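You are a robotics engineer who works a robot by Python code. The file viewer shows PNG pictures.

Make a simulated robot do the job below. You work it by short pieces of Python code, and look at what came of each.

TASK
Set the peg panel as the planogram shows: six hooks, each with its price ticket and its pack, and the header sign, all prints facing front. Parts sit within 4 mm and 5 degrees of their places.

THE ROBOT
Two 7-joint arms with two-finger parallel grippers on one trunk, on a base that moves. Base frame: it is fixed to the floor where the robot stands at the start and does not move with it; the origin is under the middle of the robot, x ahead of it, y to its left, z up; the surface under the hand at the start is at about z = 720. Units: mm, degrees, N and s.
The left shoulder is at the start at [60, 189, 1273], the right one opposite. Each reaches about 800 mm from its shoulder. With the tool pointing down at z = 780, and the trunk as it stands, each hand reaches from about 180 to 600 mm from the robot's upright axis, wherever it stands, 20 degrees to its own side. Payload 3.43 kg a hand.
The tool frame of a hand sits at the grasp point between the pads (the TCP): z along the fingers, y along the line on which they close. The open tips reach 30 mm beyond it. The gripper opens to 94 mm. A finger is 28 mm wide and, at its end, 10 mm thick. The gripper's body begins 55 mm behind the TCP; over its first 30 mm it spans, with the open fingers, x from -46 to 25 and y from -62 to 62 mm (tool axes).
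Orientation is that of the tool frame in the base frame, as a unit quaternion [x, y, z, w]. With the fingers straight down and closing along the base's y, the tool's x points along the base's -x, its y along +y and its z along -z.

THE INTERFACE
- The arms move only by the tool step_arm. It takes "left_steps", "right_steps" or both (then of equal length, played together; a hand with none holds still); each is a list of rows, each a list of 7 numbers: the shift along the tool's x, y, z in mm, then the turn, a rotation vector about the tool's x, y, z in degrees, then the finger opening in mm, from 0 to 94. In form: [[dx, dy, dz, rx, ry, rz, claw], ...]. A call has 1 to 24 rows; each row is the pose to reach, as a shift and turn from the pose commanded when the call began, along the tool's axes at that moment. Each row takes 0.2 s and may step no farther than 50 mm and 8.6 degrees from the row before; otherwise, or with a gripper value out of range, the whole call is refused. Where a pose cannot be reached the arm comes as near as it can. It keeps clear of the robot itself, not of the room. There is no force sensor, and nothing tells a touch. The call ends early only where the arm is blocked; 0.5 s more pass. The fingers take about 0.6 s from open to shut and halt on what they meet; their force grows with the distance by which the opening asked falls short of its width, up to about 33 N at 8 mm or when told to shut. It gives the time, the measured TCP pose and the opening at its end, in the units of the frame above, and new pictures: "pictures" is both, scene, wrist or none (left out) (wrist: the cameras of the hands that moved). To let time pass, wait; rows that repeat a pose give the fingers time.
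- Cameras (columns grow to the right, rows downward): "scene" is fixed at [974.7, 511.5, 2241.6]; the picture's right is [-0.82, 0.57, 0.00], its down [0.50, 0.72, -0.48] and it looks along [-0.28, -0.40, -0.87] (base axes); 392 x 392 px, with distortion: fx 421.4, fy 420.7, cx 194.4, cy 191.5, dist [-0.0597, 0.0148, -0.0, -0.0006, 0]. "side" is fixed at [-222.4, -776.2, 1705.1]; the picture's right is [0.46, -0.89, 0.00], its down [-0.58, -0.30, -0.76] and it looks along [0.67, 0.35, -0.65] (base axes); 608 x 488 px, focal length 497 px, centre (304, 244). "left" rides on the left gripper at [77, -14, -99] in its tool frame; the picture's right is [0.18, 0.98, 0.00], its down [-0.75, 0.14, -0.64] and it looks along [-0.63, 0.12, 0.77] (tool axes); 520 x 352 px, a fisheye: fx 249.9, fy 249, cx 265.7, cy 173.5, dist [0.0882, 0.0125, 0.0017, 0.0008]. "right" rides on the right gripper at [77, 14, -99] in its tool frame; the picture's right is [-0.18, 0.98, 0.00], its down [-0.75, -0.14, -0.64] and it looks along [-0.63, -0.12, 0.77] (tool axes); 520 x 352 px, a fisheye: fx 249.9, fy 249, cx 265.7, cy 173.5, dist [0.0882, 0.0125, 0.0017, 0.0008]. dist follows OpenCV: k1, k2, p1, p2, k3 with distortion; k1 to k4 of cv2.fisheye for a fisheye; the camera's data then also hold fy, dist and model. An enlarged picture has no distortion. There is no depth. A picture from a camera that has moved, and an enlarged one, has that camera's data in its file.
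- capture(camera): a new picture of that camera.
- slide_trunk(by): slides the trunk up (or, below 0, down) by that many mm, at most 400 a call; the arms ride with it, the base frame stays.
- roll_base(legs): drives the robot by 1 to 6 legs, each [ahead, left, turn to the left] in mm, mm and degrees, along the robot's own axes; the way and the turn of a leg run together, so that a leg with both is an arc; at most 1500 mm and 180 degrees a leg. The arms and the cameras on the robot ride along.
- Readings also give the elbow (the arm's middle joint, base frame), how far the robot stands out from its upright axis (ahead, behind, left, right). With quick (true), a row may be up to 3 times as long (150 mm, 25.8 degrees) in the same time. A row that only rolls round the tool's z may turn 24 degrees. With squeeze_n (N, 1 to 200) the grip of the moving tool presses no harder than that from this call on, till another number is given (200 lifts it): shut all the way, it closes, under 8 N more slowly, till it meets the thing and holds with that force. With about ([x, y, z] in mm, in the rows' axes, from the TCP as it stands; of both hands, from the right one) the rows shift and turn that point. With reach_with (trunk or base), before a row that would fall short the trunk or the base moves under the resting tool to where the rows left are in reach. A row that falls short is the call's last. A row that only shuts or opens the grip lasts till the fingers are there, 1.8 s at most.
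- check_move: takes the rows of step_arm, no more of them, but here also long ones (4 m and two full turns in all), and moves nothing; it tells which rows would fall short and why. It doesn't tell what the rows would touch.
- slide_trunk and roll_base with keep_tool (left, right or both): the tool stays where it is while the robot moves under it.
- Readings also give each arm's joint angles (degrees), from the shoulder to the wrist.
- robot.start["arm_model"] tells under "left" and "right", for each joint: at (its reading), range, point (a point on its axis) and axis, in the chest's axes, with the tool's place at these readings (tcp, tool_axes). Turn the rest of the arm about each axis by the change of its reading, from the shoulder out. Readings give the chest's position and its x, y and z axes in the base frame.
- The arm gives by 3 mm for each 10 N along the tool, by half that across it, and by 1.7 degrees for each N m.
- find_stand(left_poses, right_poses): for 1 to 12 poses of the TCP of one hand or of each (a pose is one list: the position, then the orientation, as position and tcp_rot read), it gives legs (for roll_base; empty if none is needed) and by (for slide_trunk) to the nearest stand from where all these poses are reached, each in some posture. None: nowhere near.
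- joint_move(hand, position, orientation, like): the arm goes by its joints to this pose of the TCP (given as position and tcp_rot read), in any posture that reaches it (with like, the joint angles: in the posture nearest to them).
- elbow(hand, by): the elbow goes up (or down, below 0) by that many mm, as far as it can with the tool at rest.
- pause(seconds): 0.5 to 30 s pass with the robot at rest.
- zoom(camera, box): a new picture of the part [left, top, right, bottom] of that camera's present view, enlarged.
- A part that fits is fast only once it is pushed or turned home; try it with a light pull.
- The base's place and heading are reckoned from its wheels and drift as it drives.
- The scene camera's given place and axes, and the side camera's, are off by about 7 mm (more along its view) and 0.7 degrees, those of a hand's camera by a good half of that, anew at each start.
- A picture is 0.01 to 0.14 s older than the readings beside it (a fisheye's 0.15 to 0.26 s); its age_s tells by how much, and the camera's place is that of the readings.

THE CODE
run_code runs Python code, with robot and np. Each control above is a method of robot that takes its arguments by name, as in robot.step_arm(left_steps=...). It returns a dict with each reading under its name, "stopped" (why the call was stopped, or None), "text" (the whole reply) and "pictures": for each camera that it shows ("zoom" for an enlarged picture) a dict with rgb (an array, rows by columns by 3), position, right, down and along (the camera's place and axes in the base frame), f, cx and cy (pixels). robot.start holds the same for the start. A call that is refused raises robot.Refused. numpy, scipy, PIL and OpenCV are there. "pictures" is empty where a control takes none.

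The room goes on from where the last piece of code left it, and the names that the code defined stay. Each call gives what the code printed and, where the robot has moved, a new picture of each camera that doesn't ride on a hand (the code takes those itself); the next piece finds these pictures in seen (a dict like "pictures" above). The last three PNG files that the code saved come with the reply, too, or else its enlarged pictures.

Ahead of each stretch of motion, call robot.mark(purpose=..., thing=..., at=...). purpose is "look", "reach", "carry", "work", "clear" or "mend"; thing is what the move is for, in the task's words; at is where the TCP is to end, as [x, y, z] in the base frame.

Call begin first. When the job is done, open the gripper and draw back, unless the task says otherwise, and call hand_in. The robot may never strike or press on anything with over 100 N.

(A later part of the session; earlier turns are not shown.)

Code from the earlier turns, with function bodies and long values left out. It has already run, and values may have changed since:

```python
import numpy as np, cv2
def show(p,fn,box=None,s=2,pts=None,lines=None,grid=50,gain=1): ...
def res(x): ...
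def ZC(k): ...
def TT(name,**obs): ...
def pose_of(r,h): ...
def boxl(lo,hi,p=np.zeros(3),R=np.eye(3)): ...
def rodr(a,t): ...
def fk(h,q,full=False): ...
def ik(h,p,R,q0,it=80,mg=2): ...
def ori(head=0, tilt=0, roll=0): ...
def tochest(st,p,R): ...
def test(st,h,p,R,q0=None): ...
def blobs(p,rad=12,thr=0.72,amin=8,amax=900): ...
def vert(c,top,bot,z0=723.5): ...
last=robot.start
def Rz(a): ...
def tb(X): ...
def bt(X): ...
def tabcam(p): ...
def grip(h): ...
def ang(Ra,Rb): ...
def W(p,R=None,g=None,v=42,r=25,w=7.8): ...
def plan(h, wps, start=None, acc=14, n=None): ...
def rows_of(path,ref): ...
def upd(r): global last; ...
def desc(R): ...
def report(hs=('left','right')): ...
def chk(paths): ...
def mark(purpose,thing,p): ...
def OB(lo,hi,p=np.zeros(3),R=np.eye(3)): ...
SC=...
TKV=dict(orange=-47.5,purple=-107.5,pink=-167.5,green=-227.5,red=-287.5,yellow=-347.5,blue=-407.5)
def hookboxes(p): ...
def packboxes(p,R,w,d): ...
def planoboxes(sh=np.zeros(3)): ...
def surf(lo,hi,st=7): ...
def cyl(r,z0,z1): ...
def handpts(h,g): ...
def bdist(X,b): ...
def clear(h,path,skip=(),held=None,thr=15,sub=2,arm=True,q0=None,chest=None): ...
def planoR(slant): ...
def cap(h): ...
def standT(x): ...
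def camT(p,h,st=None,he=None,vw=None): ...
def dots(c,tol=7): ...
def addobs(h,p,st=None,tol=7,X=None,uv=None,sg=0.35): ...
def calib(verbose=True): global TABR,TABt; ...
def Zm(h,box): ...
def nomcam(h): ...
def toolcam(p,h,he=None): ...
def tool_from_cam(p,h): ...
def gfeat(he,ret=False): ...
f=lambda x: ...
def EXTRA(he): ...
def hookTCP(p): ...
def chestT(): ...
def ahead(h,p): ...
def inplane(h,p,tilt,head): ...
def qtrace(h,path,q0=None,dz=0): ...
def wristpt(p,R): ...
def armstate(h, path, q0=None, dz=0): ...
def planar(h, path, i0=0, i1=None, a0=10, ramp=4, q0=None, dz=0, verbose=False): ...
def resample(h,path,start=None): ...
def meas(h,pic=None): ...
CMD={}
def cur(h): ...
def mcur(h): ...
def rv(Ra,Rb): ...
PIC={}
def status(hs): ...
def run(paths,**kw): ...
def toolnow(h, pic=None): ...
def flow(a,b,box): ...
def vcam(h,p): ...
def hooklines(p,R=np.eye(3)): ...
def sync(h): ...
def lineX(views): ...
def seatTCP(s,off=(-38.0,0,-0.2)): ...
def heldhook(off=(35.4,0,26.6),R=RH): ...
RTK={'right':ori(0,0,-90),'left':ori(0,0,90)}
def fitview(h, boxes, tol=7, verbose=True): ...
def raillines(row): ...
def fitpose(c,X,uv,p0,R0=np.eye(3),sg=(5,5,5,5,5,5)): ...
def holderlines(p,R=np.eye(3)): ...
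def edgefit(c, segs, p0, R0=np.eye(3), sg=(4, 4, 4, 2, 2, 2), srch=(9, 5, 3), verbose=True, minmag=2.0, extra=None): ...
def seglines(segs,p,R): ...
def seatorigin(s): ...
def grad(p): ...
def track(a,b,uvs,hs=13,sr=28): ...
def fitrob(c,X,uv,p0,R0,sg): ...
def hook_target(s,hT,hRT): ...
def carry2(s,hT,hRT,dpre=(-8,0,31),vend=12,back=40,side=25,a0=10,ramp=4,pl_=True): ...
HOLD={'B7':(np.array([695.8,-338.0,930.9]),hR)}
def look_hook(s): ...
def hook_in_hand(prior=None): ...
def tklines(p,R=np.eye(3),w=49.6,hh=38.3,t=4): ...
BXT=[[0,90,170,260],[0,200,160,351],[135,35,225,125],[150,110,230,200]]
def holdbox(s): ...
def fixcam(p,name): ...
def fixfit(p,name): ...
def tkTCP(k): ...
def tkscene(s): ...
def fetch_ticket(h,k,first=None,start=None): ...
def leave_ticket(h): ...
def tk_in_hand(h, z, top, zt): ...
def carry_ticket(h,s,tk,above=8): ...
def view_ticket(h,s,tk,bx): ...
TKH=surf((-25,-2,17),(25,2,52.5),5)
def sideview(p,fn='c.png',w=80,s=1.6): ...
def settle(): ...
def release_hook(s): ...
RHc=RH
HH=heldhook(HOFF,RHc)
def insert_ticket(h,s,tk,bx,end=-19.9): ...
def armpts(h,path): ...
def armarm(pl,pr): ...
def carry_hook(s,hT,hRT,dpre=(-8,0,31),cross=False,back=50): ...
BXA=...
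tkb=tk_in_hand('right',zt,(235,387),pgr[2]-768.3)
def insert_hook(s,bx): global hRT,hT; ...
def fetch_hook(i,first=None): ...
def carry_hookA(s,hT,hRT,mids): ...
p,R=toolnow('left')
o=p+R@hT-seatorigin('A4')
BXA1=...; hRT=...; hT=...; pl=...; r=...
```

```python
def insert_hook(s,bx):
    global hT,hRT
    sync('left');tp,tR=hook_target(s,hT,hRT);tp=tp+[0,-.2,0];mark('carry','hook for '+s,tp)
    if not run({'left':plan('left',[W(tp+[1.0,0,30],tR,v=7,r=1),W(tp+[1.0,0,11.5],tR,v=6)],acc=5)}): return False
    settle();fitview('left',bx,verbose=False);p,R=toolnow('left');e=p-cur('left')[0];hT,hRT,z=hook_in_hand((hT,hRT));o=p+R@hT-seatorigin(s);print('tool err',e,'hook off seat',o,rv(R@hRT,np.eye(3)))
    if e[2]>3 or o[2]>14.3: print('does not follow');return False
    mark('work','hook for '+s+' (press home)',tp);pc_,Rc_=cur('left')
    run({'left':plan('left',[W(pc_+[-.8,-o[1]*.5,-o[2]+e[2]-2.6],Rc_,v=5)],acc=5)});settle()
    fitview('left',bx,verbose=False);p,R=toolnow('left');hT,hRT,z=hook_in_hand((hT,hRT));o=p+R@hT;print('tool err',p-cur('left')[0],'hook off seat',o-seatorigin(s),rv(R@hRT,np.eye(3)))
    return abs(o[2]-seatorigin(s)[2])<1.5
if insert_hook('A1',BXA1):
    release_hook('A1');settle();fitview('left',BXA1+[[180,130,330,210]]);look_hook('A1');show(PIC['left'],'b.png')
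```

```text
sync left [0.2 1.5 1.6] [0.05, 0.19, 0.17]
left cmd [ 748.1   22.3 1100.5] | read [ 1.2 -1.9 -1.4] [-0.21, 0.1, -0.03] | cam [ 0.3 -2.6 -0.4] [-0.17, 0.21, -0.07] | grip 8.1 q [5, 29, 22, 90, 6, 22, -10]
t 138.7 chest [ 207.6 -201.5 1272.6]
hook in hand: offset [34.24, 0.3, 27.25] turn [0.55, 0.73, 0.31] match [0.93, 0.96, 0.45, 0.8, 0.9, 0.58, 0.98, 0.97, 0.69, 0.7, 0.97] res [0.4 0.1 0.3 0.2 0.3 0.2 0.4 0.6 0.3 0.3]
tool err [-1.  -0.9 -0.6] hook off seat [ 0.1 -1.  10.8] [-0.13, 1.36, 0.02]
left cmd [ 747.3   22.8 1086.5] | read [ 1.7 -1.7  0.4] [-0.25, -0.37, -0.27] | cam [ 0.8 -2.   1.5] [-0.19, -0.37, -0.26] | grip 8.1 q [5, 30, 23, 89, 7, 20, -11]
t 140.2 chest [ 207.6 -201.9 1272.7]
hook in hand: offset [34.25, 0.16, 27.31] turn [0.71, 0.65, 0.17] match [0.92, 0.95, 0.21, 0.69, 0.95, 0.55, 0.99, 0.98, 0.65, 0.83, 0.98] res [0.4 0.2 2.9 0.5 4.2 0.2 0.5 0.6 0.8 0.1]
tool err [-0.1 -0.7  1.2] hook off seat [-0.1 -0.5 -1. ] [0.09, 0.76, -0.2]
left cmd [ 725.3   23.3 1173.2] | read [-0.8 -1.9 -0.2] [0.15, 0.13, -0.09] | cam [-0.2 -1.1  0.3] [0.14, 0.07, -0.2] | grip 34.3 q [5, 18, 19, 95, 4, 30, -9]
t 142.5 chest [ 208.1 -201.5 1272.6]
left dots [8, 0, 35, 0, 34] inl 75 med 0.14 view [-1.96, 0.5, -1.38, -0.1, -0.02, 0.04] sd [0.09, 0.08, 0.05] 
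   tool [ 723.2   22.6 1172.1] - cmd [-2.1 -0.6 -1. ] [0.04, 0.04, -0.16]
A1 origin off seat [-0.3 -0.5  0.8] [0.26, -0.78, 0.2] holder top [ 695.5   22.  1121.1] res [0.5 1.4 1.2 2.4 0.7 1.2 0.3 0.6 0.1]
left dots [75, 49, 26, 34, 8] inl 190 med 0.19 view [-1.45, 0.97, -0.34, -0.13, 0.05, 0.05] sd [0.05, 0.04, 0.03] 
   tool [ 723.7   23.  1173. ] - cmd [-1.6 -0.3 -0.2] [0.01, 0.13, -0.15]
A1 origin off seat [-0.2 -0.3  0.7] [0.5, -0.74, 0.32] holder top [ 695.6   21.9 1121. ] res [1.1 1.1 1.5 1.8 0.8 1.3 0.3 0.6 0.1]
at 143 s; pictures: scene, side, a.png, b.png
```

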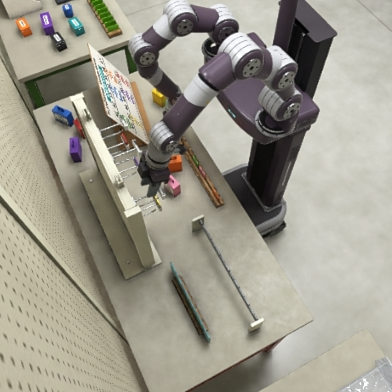

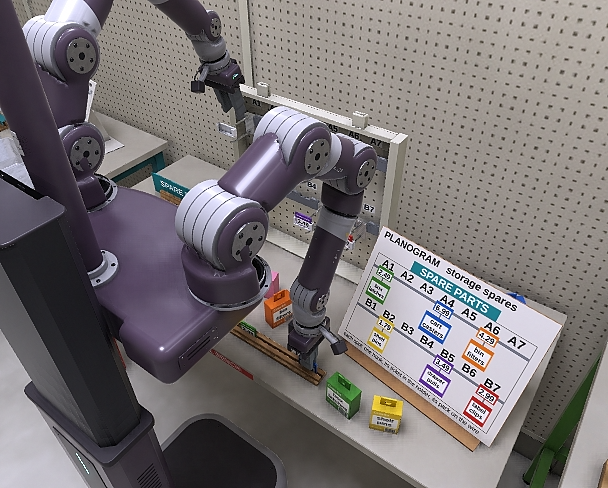

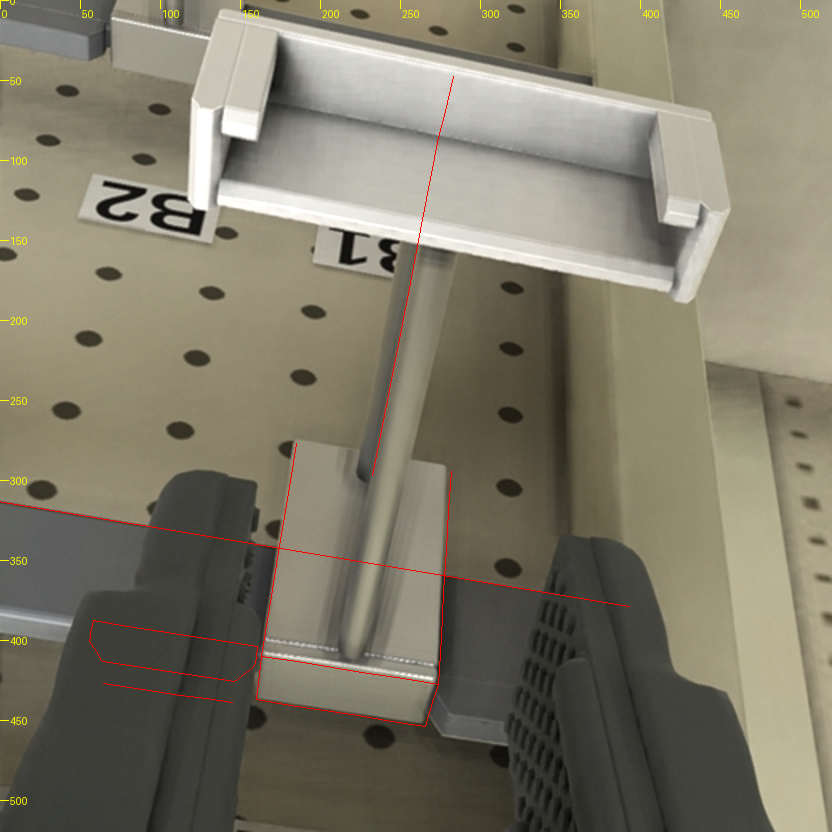

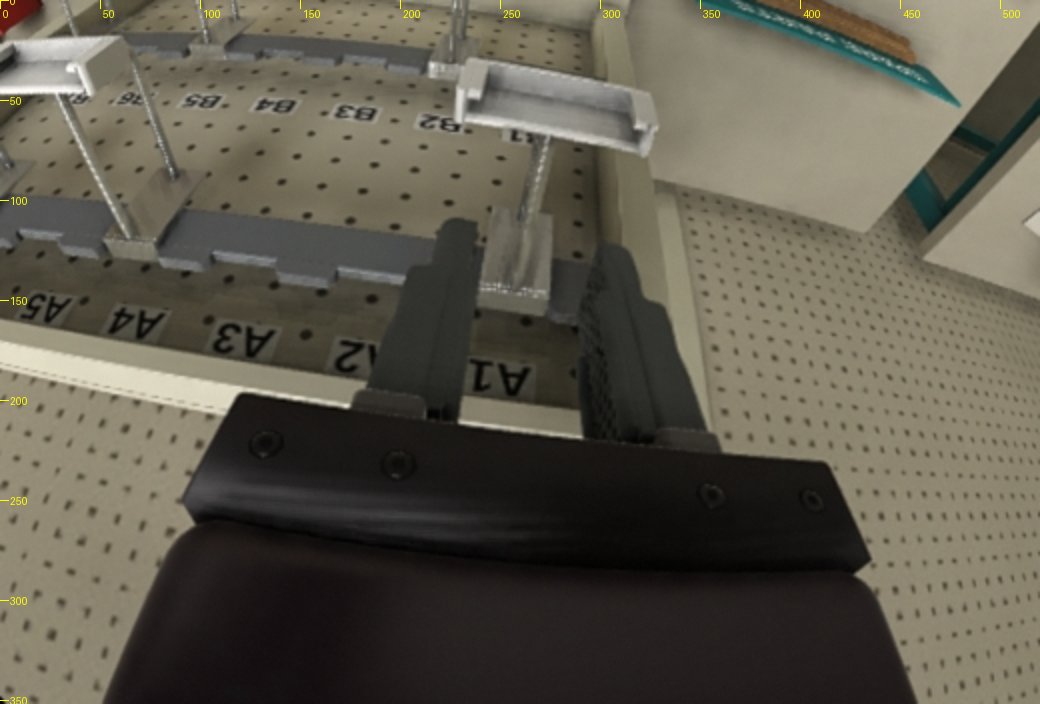

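```python
HOLD['A1']=(HOLD['A1'][0]+[-.3,.3,-.1],HOLD['A1'][1]);sync('left')
cp,cR=chestT()
for dz in (60,100,140):
    for h,n,p in (('right','A4',HOLD['A4'][0]+[0,0,60]),('right','A6',HOLD['A6'][0]+[0,0,60]),('left','A1',HOLD['A1'][0]+[0,0,60]),('right','orange',tkTCP('orange')),('left','orange',tkTCP('orange')),('left','A6',HOLD['A6'][0]+[0,0,60])):
        q,e=ik(h,cR.T@(p-cp-[0,0,dz]),cR.T@RTK[h],np.array([-20,40,10,90,0,40,-70.]));print(dz,h,n,np.round(q),round(e,1))
pl=fetch_ticket('left','green',[W(cur('left')[0]+[-70,-25,-8],ori(0,12,12),r=40)]);qtrace('left',pl[::2]);clear('left',pl[:-1],thr=12);armarm(pl,[(*cur('right'),0)]);r=chk({'left':pl})
```

```text
sync left [-1.6 -0.3 -0.2] [0.01, 0.13, -0.15]
60 right A4 [-29.  44.   4.  79.  -0.  52. -61.] 0.0
60 right A6 [-15.  36.   8.  91.  -0.  45. -75.] 0.0
60 left A1 [  5.  33.   9.  95.   0.  43. -95.] 0.0
60 right orange [-62.  91.  18.  60.  -1.  11. -27.] 0.0
60 left orange [-11.  80.  41.  85.  -0. -27. -78.] 0.0
60 left A6 [-32.  44.   6.  79.   0.  48. -58.] 12.5
100 right A4 [-29.  48.   6.  79.  -0.  47. -61.] 0.0
100 right A6 [-15.  39.  10.  91.  -0.  40. -75.] 0.0
100 left A1 [  5.  37.  11.  94.   0.  37. -95.] 0.0
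100 right orange [-62. 101.  14.  50.  -1.  15. -28.] 0.0
100 left orange [-11.  89.  38.  77.  -0. -24. -78.] 0.0
100 left A6 [-32.  51.   5.  75.   0.  50. -58.] 0.0
140 right A4 [-29.  52.   8.  78.  -0.  43. -61.] 0.0
140 right A6 [-15.  44.  12.  89.  -0.  35. -75.] 0.0
140 left A1 [  5.  41.  13.  93.   0.  32. -95.] 0.0
140 right orange [-62. 115.   7.  37.  -1.  20. -28.] 0.0
140 left orange [-11.  99.  34.  68.  -0. -21. -78.] 0.0
140 left A6 [-32.  55.   6.  73.   0.  45. -58.] 0.0
   0 [ 716.   20. 1172.] [  5.  17.  20.  97.   4.  30. -10.] 0.0
   1 [ 665.    0. 1163.] [  3.  11.  22. 105.   2.  29. -15.] 0.0
   2 [ 619.  -40. 1120.] [ -4.   9.  28. 112.   1.  21. -22.] 0.0
   3 [ 580.  -84. 1070.] [-12.  11.  33. 116.   1.  11. -29.] 0.0
   4 [ 541. -128. 1019.] [-23.  17.  39. 115.  -1.   3. -31.] 0.0
   5 [ 501. -171.  968.] [-34.  17.  56. 101.  -7.   2. -29.] 0.0
   6 [ 463. -214.  916.] [-46.  27.  59.  92. -11.   1. -27.] 0.0
   7 [ 448. -230.  847.] [-50.  39.  65.  75. -14.   0. -26.] 0.0
   8 [ 448. -230.  804.] [-50.  48.  68.  64. -14.   0. -25.] 0.0
   9 [ 448. -230.  785.] [-50.  53.  67.  60. -14.   0. -25.] 0.0
   10 [ 448. -230.  785.] [-50.  53.  67.  60. -14.   0. -25.] 0.0
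left clear: {('fing', 'tk_green'): (6.4, 19), ('fing', 'strip'): (11.6, 19)} | ik err 0.0 q [-50.0, 53.0, 67.0, 60.0, -16.0, 0.0, -24.0]
arm to arm (axes) [417, 418, 419, 410, 387, 363, 340, 316, 293, 269, 244, 219, 197, 184, 181, 180, 181, 180, 180, 180, 180]
check: 21 rows; every row is in reach
at 143 s; pictures: scene, side
```

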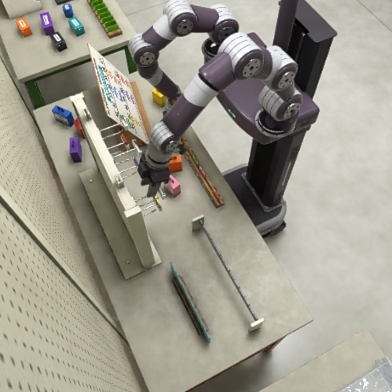

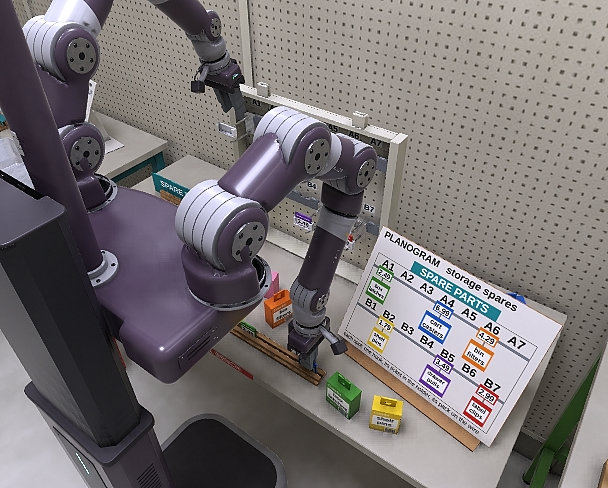

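```python
def tkTCP(k): return np.array([448.4,TKV[k],768.3-11.5+29.5])
pl=fetch_ticket('left','green',[W(cur('left')[0]+[-70,-25,-8],ori(0,12,12),r=40)])
mark('reach','price ticket for A1 (box latches)',pl[-1][0]);run({'left':pl[:-2]});run({'left':pl[-1:]})
show(PIC['left'],'a.png',s=1.6)
fitview('left',[[420,150,519,260],[430,240,519,351]]);pgl=toolnow('left')[0]
ztl=Zm('left',[235,50,323,138]);show(toolcam(ztl,'left'),'b.png',lines=boxl((-24.75,-1.8,pgl[2]-768.3),(24.75,1.8,pgl[2]-733.3)),gain=1.3,s=1.6)
```

```text
left cmd [ 448.4 -229.7  786.3] | read [ 2.9 -2.7 -2.8] [-0.04, 0.15, -0.15] | cam [ 3.5 -2.  -2.4] [-0.08, 0.08, -0.27] | grip 17.3 q [-50, 54, 63, 63, -11, -1, -30]
t 147.9 chest [ 207.2 -202.3 1271.8]
left cmd [ 448.4 -229.7  786.3] | read [ 1.8 -1.  -1.7] [-0.1, -0.1, -0.15] | cam [-0.8 -0.7 -2. ] [-0.22, 0.03, -0.11] | grip 3.1 q [-50, 53, 65, 62, -10, -1, -30]
t 148.4 chest [ 207.4 -202.1 1270.9]
left dots [4, 13] inl 17 med 0.1 view [1.3, 0.23, 0.8, 0.11, -0.19, 0.02] sd [0.41, 0.45, 0.47] 
   tool [ 449.2 -230.   785. ] - cmd [ 0.8 -0.3 -1.3] [-0.1, -0.16, -0.09]
at 148 s; pictures: scene, side, a.png, b.png
```

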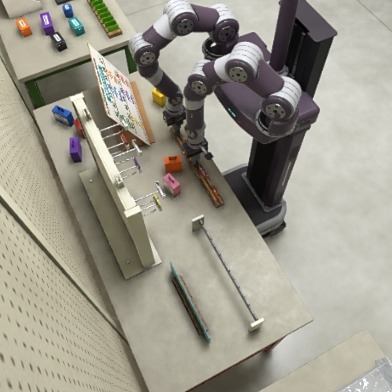

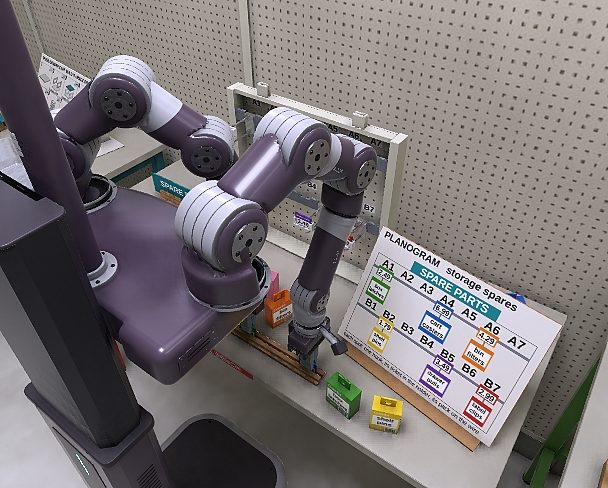

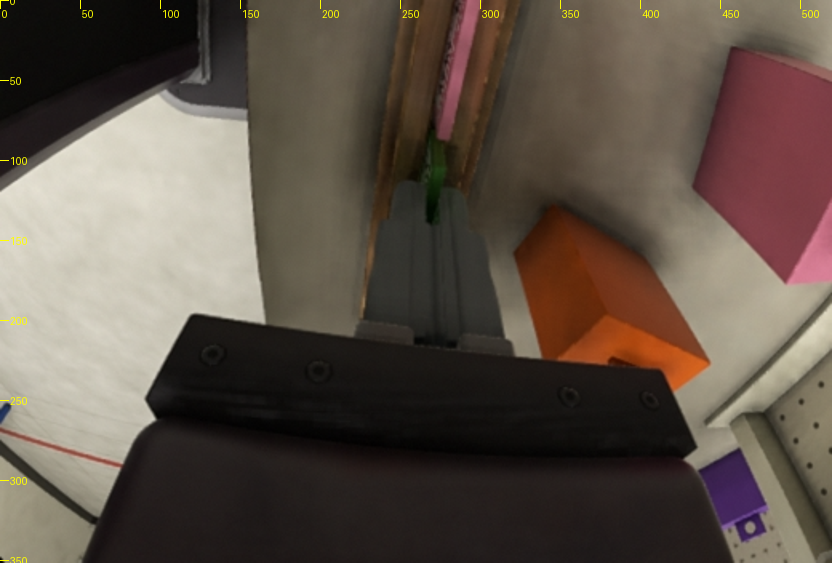

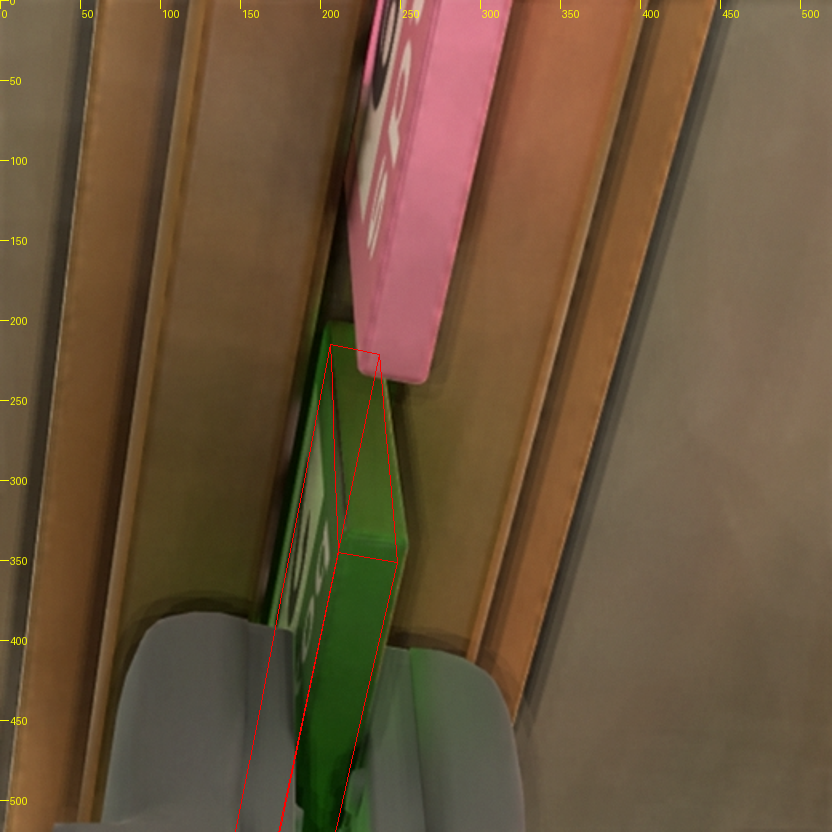

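```python
def trunk(by):
    z0=[pose_of(last,h)[0] for h in ('left','right')]
    r=upd(robot.slide_trunk(by=by));d=np.mean([pose_of(last,h)[0]-z for h,z in zip(('left','right'),z0)],0);print('trunk moved',d,r['stopped'],[l for l in r['text'].split('\n') if l.split(':')[0] not in robot.start])
    for h in CMD: CMD[h]=(CMD[h][0]+[0,0,by if abs(d[2]-by)<3 else d[2]],CMD[h][1])
    status(['left','right'])
sync('left');fitview('right',[[0,180,100,280],[0,260,90,351]]);sync('right')
mark('carry','price tickets for A1 and A4',cur('left')[0]+[0,0,85]);trunk(85)
for k in ('green','blue'): del SC['tk_'+k]
ztl=Zm('left',[235,50,323,138]);show(toolcam(ztl,'left'),'b.png',lines=boxl((-24.75,-1.8,pgl[2]-768.3),(24.75,1.8,pgl[2]-733.3)),gain=1.3,s=1.6)
def carry_ticketA(h,s,tk,above=8,mid=None):
    p,R=cur(h);R=RTK[h];pre=HOLD[s][0]+[0,0,above]-R@tk
    return plan(h,(mid or [])+[W([pre[0]-70,pre[1]*.85+p[1]*.15,pre[2]+10],R,r=45),W(pre,R,v=22)])
tkg=np.array([1.2,0,51.7])
pl=carry_ticketA('left','A1',tkg);pr=carry_ticketA('right','A4',tkb)
clear('left',pl,held=TKH);clear('right',pr,held=TKH);armarm(pl,pr);r=chk({'left':pl,'right':pr})
```

```text
sync left [ 0.8 -0.3 -1.3] [-0.1, -0.16, -0.09]
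right dots [14, 46] inl 59 med 0.13 view [0.41, 0.41, 0.89, -0.23, -0.07, -0.05] sd [0.31, 0.27, 0.29] 
   tool [ 449.2 -412.5  783.5] - cmd [ 0.8 -2.8 -1.1] [0.06, 0.06, 0.28]
sync right [ 0.8 -2.8 -1.1] [0.06, 0.06, 0.28]
trunk moved [ 0.8 -0.8 84.3] None []
left cmd [ 449.5 -230.2  870. ] | read [ 4.  -0.5 -1.4] [-0.15, -0.12, -0.07] | cam [ 3.3 -1.9  1. ] [-0.08, -0.02, -0.12] | grip 2.7 q [-50, 51, 68, 61, -11, 0, -29]
right cmd [ 449.4 -412.7  868.5] | read [-0.5 -0.3 -0.4] [0.15, 0.03, 0.06] | cam [ 0.1 -0.8 -1. ] [0.23, 0.06, 0.12] | grip 2.7 q [7, 63, 49, 95, 0, -27, -98]
t 149.8 chest [ 208.5 -201.9 1351.3]
left clear: {('held', 'hkA1'): (6.1, 16)} | ik err 0.0 q [5.0, 52.0, -23.0, 112.0, 0.0, 39.0, -95.0]
right clear: {('held', 'hkA4'): (4.5, 16)} | ik err 0.1 q [-28.0, 60.0, -24.0, 95.0, -0.0, 49.0, -62.0]
arm to arm (axes) [183, 182, 182, 182, 180, 179, 182, 182, 182, 182, 182, 182, 182, 182, 182, 182, 182]
check: 17 rows; every row is in reach
at 150 s; pictures: scene, side, b.png
```

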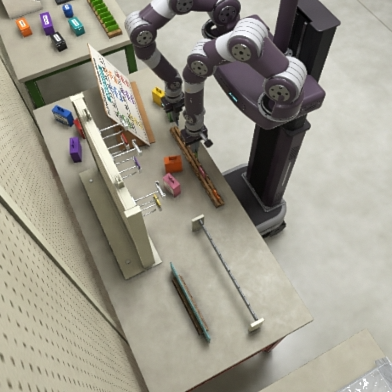

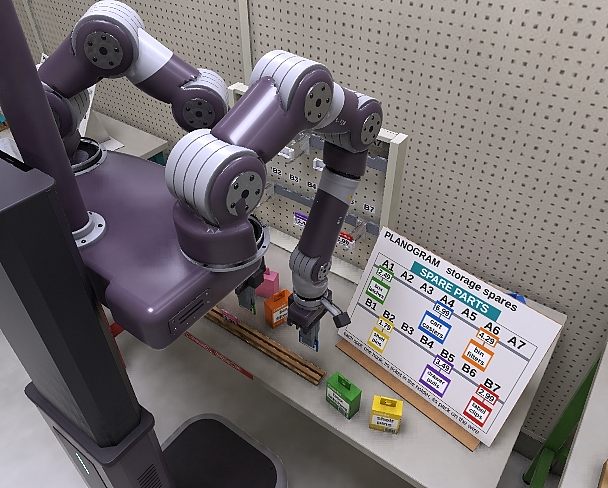

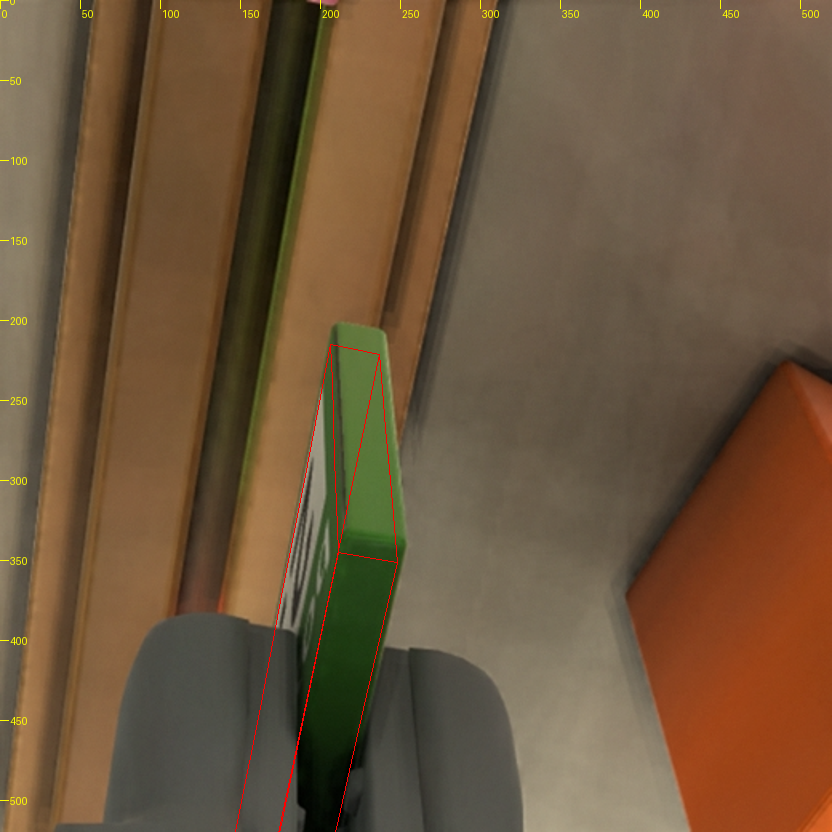

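```python
import inspect
print(BXT,TKH,TKV)
print(cur('left'),cur('right'))
```

```text
[[0, 90, 170, 260], [0, 200, 160, 351], [135, 35, 225, 125], [150, 110, 230, 200]] [[-25.   -2.   17. ]
 [-25.   -2.   21.4]
 [-25.   -2.   25.9]
 [-25.   -2.   30.3]
 [-25.   -2.   34.8]
 [-25.   -2.   39.2]
 [-25.   -2.   43.6]
 [-25.   -2.   48.1]
 [-25.   -2.   52.5]
 [-25.    2.   17. ]
 [-25.    2.   21.4]
 [-25.    2.   25.9]
 [-25.    2.   30.3]
 [-25.    2.   34.8]
 [-25.    2.   39.2]
 [-25.    2.   43.6]
 [-25.    2.   48.1]
 [-25.    2.   52.5]
 [-20.   -2.   17. ]
 [-20.   -2.   21.4]
 [-20.   -2.   25.9]
 [-20.   -2.   30.3]
 [-20.   -2.   34.8]
 [-20.   -2.   39.2]
 [-20.   -2.   43.6]
 [-20.   -2.   48.1]
 [-20.   -2.   52.5]
 [-20.    2.   17. ]
 [-20.    2.   21.4]
 [-20.    2.   25.9]
 [-20.    2.   30.3]
 [-20.    2.   34.8]
 [-20.    2.   39.2]
 [-20.    2.   43.6]
 [-20.    2.   48.1]
 [-20.    2.   52.5]
 [-15.   -2.   17. ]
 [-15.   -2.   21.4]
 [-15.   -2.   25.9]
 [-15.   -2.   30.3]
 [-15.   -2.   34.8]
 [-15.   -2.   39.2]
 [-15.   -2.   43.6]
 [-15.   -2.   48.1]
 [-15.   -2.   52.5]
 [-15.    2.   17. ]
 [-15.    2.   21.4]
 [-15.    2.   25.9]
 [-15.    2.   30.3]
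 [-15.    2.   34.8]
 [-15.    2.   39.2]
 [-15.    2.   43.6]
 [-15.    2.   48.1]
 [-15.    2.   52.5]
 [-10.   -2.   17. ]
 [-10.   -2.   21.4]
 [-10.   -2.   25.9]
 [-10.   -2.   30.3]
 [-10.   -2.   34.8]
 [-10.   -2.   39.2]
 [-10.   -2.   43.6]
 [-10.   -2.   48.1]
 [-10.   -2.   52.5]
 [-10.    2.   17. ]
 [-10.    2.   21.4]
 [-10.    2.   25.9]
 [-10.    2.   30.3]
 [-10.    2.   34.8]
 [-10.    2.   39.2]
 [-10.    2.   43.6]
 [-10.    2.   48.1]
 [-10.    2.   52.5]
 [ -5.   -2.   17. ]
 [ -5.   -2.   21.4]
 [ -5.   -2.   25.9]
 [ -5.   -2.   30.3]
 [ -5.   -2.   34.8]
 [ -5.   -2.   39.2]
 [ -5.   -2.   43.6]
 [ -5.   -2.   48.1]
 [ -5.   -2.   52.5]
 [ -5.    2.   17. ]
 [ -5.    2.   21.4]
 [ -5.    2.   25.9]
 [ -5.    2.   30.3]
 [ -5.    2.   34.8]
 [ -5.    2.   39.2]
 [ -5.    2.   43.6]
 [ -5.    2.   48.1]
 [ -5.    2.   52.5]
 [  0.   -2.   17. ]
 [  0.   -2.   21.4]
 [  0.   -2.   25.9]
 [  0.   -2.   30.3]
 [  0.   -2.   34.8]
 [  0.   -2.   39.2]
 [  0.   -2.   43.6]
 [  0.   -2.   48.1]
 [  0.   -2.   52.5]
 [  0.    2.   17. ]
 [  0.    2.   21.4]
 [  0.    2.   25.9]
 [  0.    2.   30.3]
 [  0.    2.   34.8]
 [  0.    2.   39.2]
 [  0.    2.   43.6]
 [  0.    2.   48.1]
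 [  0.    2.   52.5]
 [  5.   -2.   17. ]
 [  5.   -2.   21.4]
 [  5.   -2.   25.9]
 [  5.   -2.   30.3]
 [  5.   -2.   34.8]
 [  5.   -2.   39.2]
 [  5.   -2.   43.6]
 [  5.   -2.   48.1]
 [  5.   -2.   52.5]
 [  5.    2.   17. ]
 [  5.    2.   21.4]
 [  5.    2.   25.9]
 [  5.    2.   30.3]
 [  5.    2.   34.8]
 [  5.    2.   39.2]
 [  5.    2.   43.6]
 [  5.    2.   48.1]
 [  5.    2.   52.5]
 [ 10.   -2.   17. ]
 [ 10.   -2.   21.4]
 [ 10.   -2.   25.9]
 [ 10.   -2.   30.3]
 [ 10.   -2.   34.8]
 [ 10.   -2.   39.2]
 [ 10.   -2.   43.6]
 [ 10.   -2.   48.1]
 [ 10.   -2.   52.5]
 [ 10.    2.   17. ]
 [ 10.    2.   21.4]
 [ 10.    2.   25.9]
 [ 10.    2.   30.3]
 [ 10.    2.   34.8]
 [ 10.    2.   39.2]
 [ 10.    2.   43.6]
 [ 10.    2.   48.1]
 [ 10.    2.   52.5]
 [ 15.   -2.   17. ]
 [ 15.   -2.   21.4]
 [ 15.   -2.   25.9]
 [ 15.   -2.   30.3]
 [ 15.   -2.   34.8]
 [ 15.   -2.   39.2]
 [ 15.   -2.   43.6]
 [ 15.   -2.   48.1]
 [ 15.   -2.   52.5]
 [ 15.    2.   17. ]
 [ 15.    2.   21.4]
 [ 15.    2.   25.9]
 [ 15.    2.   30.3]
 [ 15.    2.   34.8]
 [ 15.    2.   39.2]
 [ 15.    2.   43.6]
 [ 15.    2.   48.1]
 [ 15.    2.   52.5]
 [ 20.   -2.   17. ]
 [ 20.   -2.   21.4]
 [ 20.   -2.   25.9]
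 [ 20.   -2.   30.3]
 [ 20.   -2.   34.8]
 [ 20.   -2.   39.2]
 [ 20.   -2.   43.6]
 [ 20.   -2.   48.1]
 [ 20.   -2.   52.5]
 [ 20.    2.   17. ]
 [ 20.    2.   21.4]
 [ 20.    2.   25.9]
 [ 20.    2.   30.3]
 [ 20.    2.   34.8]
 [ 20.    2.   39.2]
 [ 20.    2.   43.6]
 [ 20.    2.   48.1]
 [ 20.    2.   52.5]
 [ 25.   -2.   17. ]
 [ 25.   -2.   21.4]
 [ 25.   -2.   25.9]
 [ 25.   -2.   30.3]
 [ 25.   -2.   34.8]
 [ 25.   -2.   39.2]
 [ 25.   -2.   43.6]
 [ 25.   -2.   48.1]
 [ 25.   -2.   52.5]
 [ 25.    2.   17. ]
 [ 25.    2.   21.4]
 [ 25.    2.   25.9]
 [ 25.    2.   30.3]
 [ 25.    2.   34.8]
 [ 25.    2.   39.2]
 [ 25.    2.   43.6]
 [ 25.    2.   48.1]
 [ 25.    2.   52.5]] {'orange': -49.7, 'purple': -109.7, 'pink': -169.7, 'green': -229.7, 'red': -289.7, 'yellow': -349.7, 'blue': -409.7}
(array([ 449.5, -230.2,  870. ]), array([[ 0.,  1.,  0.],
       [ 1., -0., -0.],
       [-0.,  0., -1.]])) (array([ 449.4, -412.7,  868.5]), array([[ 0., -1., -0.],
       [-1., -0.,  0.],
       [-0.,  0., -1.]]))
at 150 s; pictures: none, as the robot has not moved
```

```python
tkg=tk_in_hand('left',ztl,(234,336),pgl[2]-768.3)
c=toolcam(ztl,'left')
show(c,'a.png',lines=boxl((tkg[0]-24.7,-1.8,tkg[2]-35),(tkg[0]+24.7,1.8,tkg[2]),np.zeros(3),np.eye(3)),s=2,gain=1.2)
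pl=carry_ticketA('left','A1',tkg);pr=carry_ticketA('right','A4',tkb)
print(len(pl),len(pr),pl[-1][0],pr[-1][0])
clear('left',pl,held=TKH+[tkg[0],0,0]);clear('right',pr,held=TKH+[tkb[0],0,0]);print(armarm(pl,pr));chk({'left':pl,'right':pr})
```

```text
ticket in hand [ 1.4  0.  51.7] y 0.15
17 17 [ 695.3   20.9 1180.6] [ 695.5 -161.4 1179. ]
left clear: {('held', 'hkA1'): (6.1, 16)} | ik err 0.0 q [5.0, 52.0, -23.0, 112.0, 0.0, 39.0, -95.0]
right clear: {('held', 'hkA4'): (4.5, 16)} | ik err 0.1 q [-28.0, 60.0, -24.0, 95.0, -0.0, 49.0, -62.0]
arm to arm (axes) [182, 182, 182, 182, 180, 179, 182, 182, 182, 182, 182, 182, 182, 182, 182, 182, 182]
179.2619382820508
check: 17 rows; every row is in reach
at 150 s; pictures: scene, side, a.png
```

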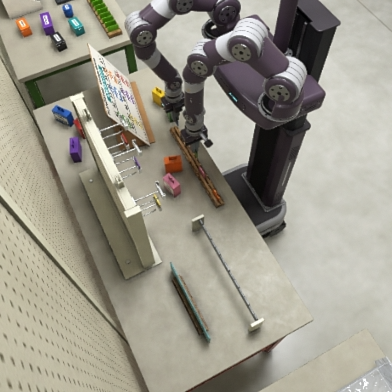

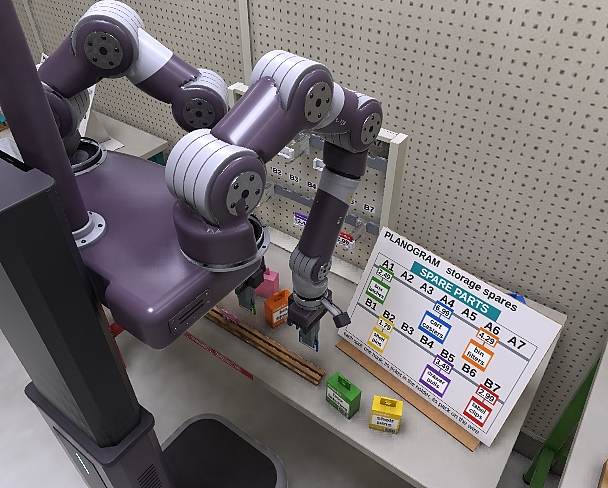

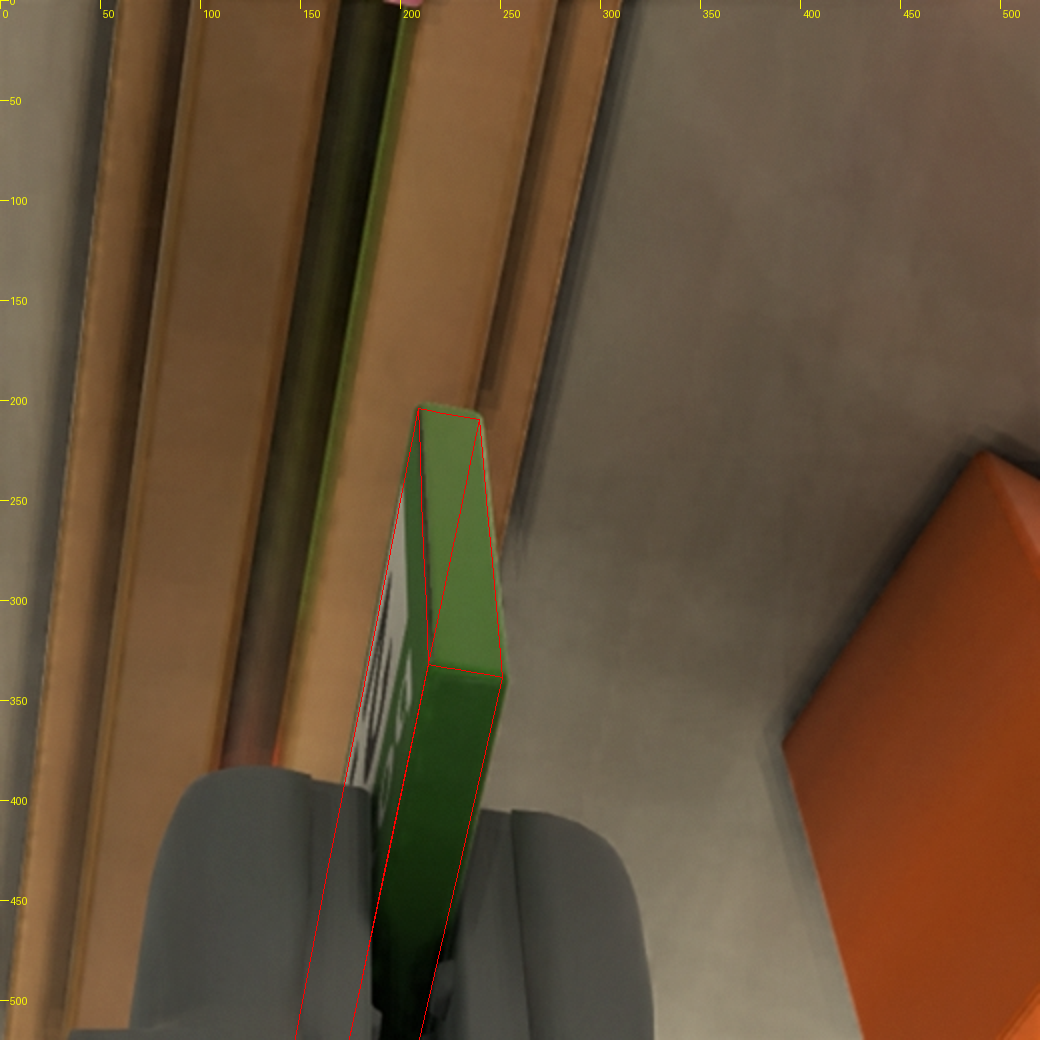

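```python
mark('carry','green and blue price tickets to the holders of A1 and A4',pr[-1][0])
run({'left':pl,'right':pr});settle()
PIC['left']=cap('left');PIC['right']=cap('right')
show(camT(PIC['left'],'left'),'a.png',lines=holdbox('A1')[:2],s=2,gain=1.2)
show(camT(PIC['right'],'right'),'b.png',lines=holdbox('A4')[:2],s=2,gain=1.2)
```

```text
["left joints allow a turn about the tool's z of: [70.0, -260.0]", "right joints allow a turn about the tool's z of: [230.0, -110.0]"]
left cmd [ 695.3   20.9 1180.6] | read [ 1.2 -0.9 -1.3] [0.05, 0.07, -0.08] | cam [ 2.4 -1.6 -0.1] [0.04, -0.03, -0.22] | grip 2.7 q [4, 46, -11, 107, 0, 38, -94]
right cmd [ 695.5 -161.4 1179. ] | read [1.5 1.1 1.4] [0.38, -0.07, -0.15] | cam [1.  1.1 0.7] [0.41, -0.12, -0.05] | grip 2.7 q [-28, 46, 4, 81, 0, 48, -62]
t 154.6 chest [ 209.6 -199.5 1353.9]
at 155 s; pictures: scene, side, a.png, b.png
```

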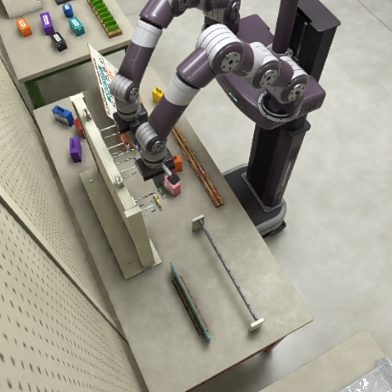

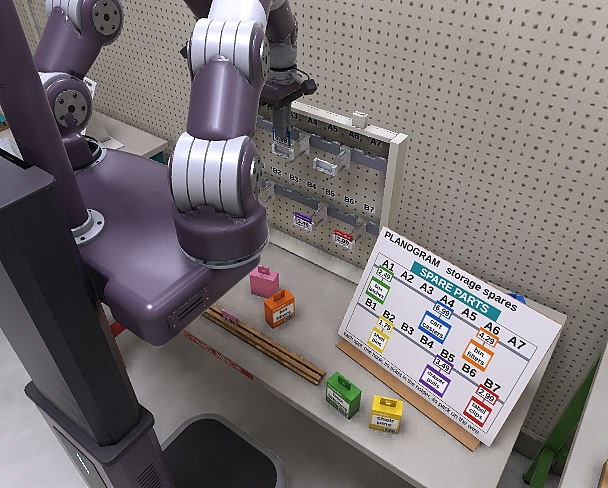

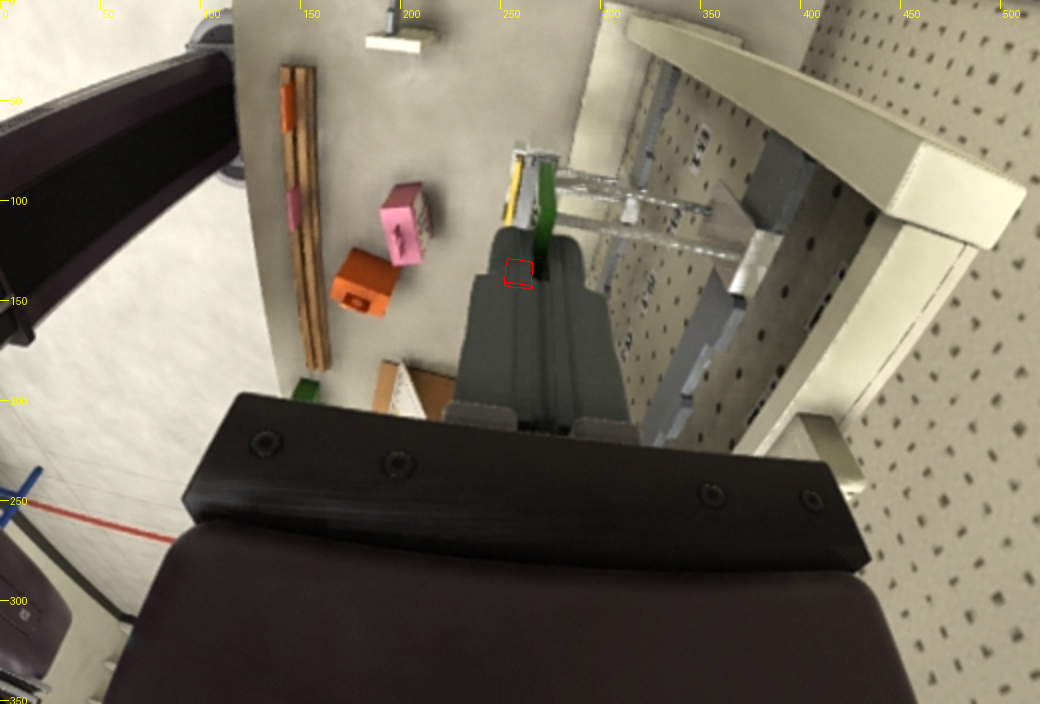

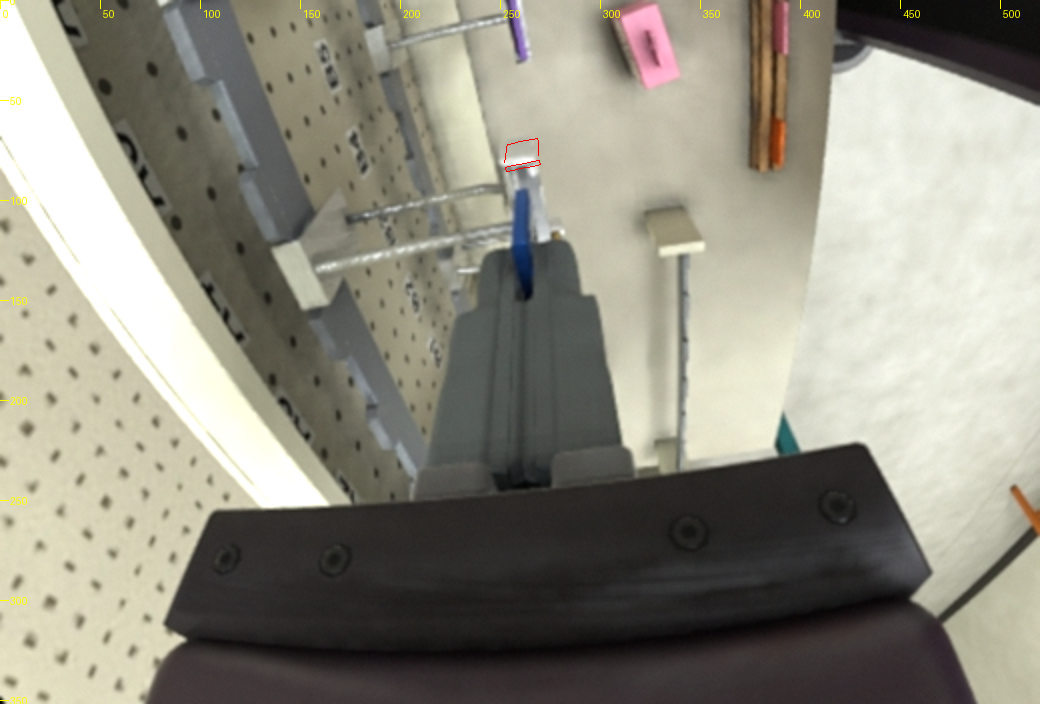

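```python
BXAr=[[10,0,130,120],[95,0,215,120],[100,110,230,240]]
BXAl=[[295,25,405,135],[295,110,425,240]]
cr=view_ticket('right','A4',tkb,BXAr)
import shutil;shutil.copy('a.png','b.png')
cl=view_ticket('left','A1',tkg,BXAl)
p,R=toolnow('left');tk=tkg
show(cl,'a.png',lines=holdbox('A1')+boxl((tk[0]-24.7,-1.8,tk[2]-35),(tk[0]+24.7,1.8,tk[2]),p,R),gain=1.1,box=(120,20,400,420),s=2.4)
```

```text
right dots [10, 44, 45] inl 96 med 0.19 view [-2.18, 1.5, 1.89, -0.22, -0.07, -0.14] sd [0.06, 0.05, 0.05] 
   tool [ 694.7 -159.  1181.2] - cmd [-0.8  2.4  2.2] [0.18, -0.18, -0.2]
ticket bottom vs holder top [-0.6  2.5 10.2]
left dots [29, 43] inl 67 med 0.19 view [-0.35, 1.61, -0.78, 0.04, -0.19, -0.0] sd [0.1, 0.08, 0.08] 
   tool [ 696.    21.9 1179.1] - cmd [ 0.7  1.  -1.5] [0.13, -0.21, -0.15]
ticket bottom vs holder top [0.9 1.1 6.5]
at 155 s; pictures: b.png, a.png
```

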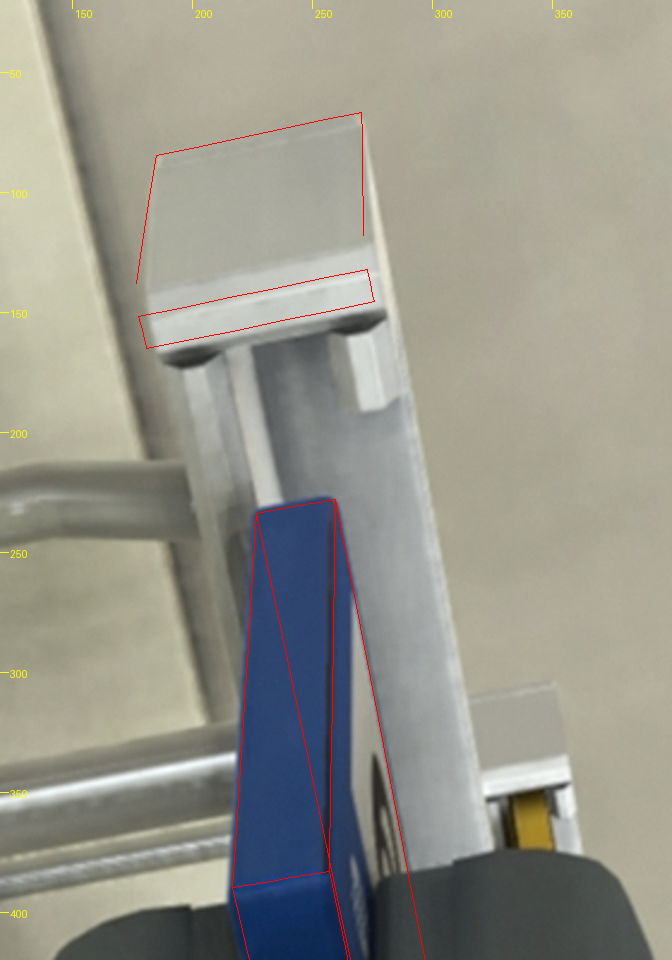

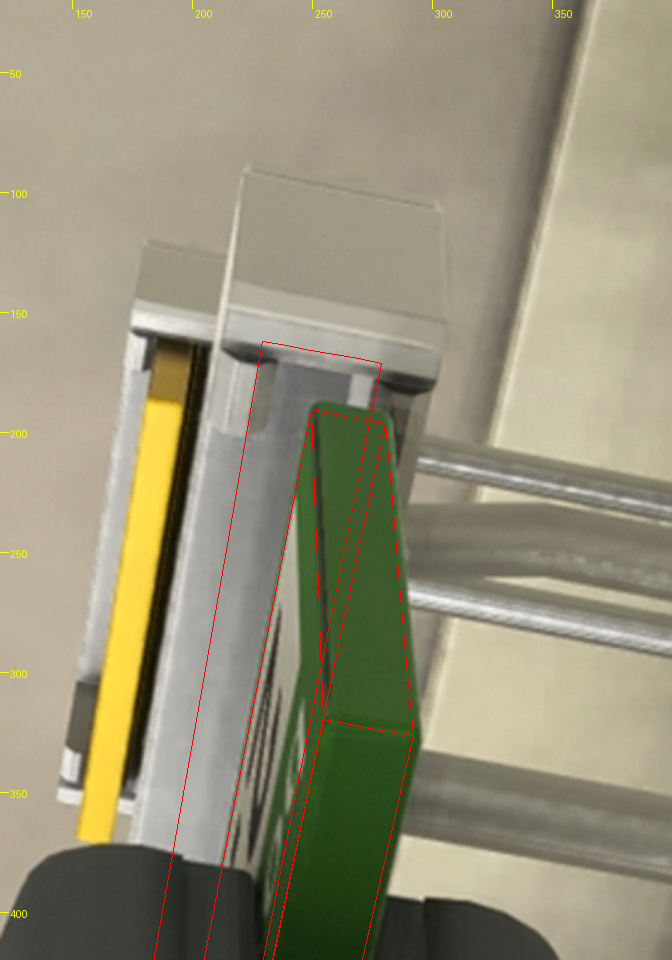

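```python
HOLD['A4']=(HOLD['A4'][0]+[-0.45,0.3,0],HOLD['A4'][1])
def holdboxL(s):
    c,R=HOLD[s];return [((l-c)@R*[1,-1,1])@R.T+c for l in holdbox(s)]
show(cl,'a.png',lines=holdboxL('A1')[:2],gain=1.1,box=(170,60,350,240),s=4)
show(cr,'b.png',lines=holdbox('A4')[:2],gain=1.1,box=(140,40,320,220),s=4)
print(HOLD['A1'][0],HOLD['A4'][0])
```

```text
[ 695.3   22.2 1120.9] [ 695.  -157.4 1120.7]
at 155 s; pictures: a.png, b.png
```

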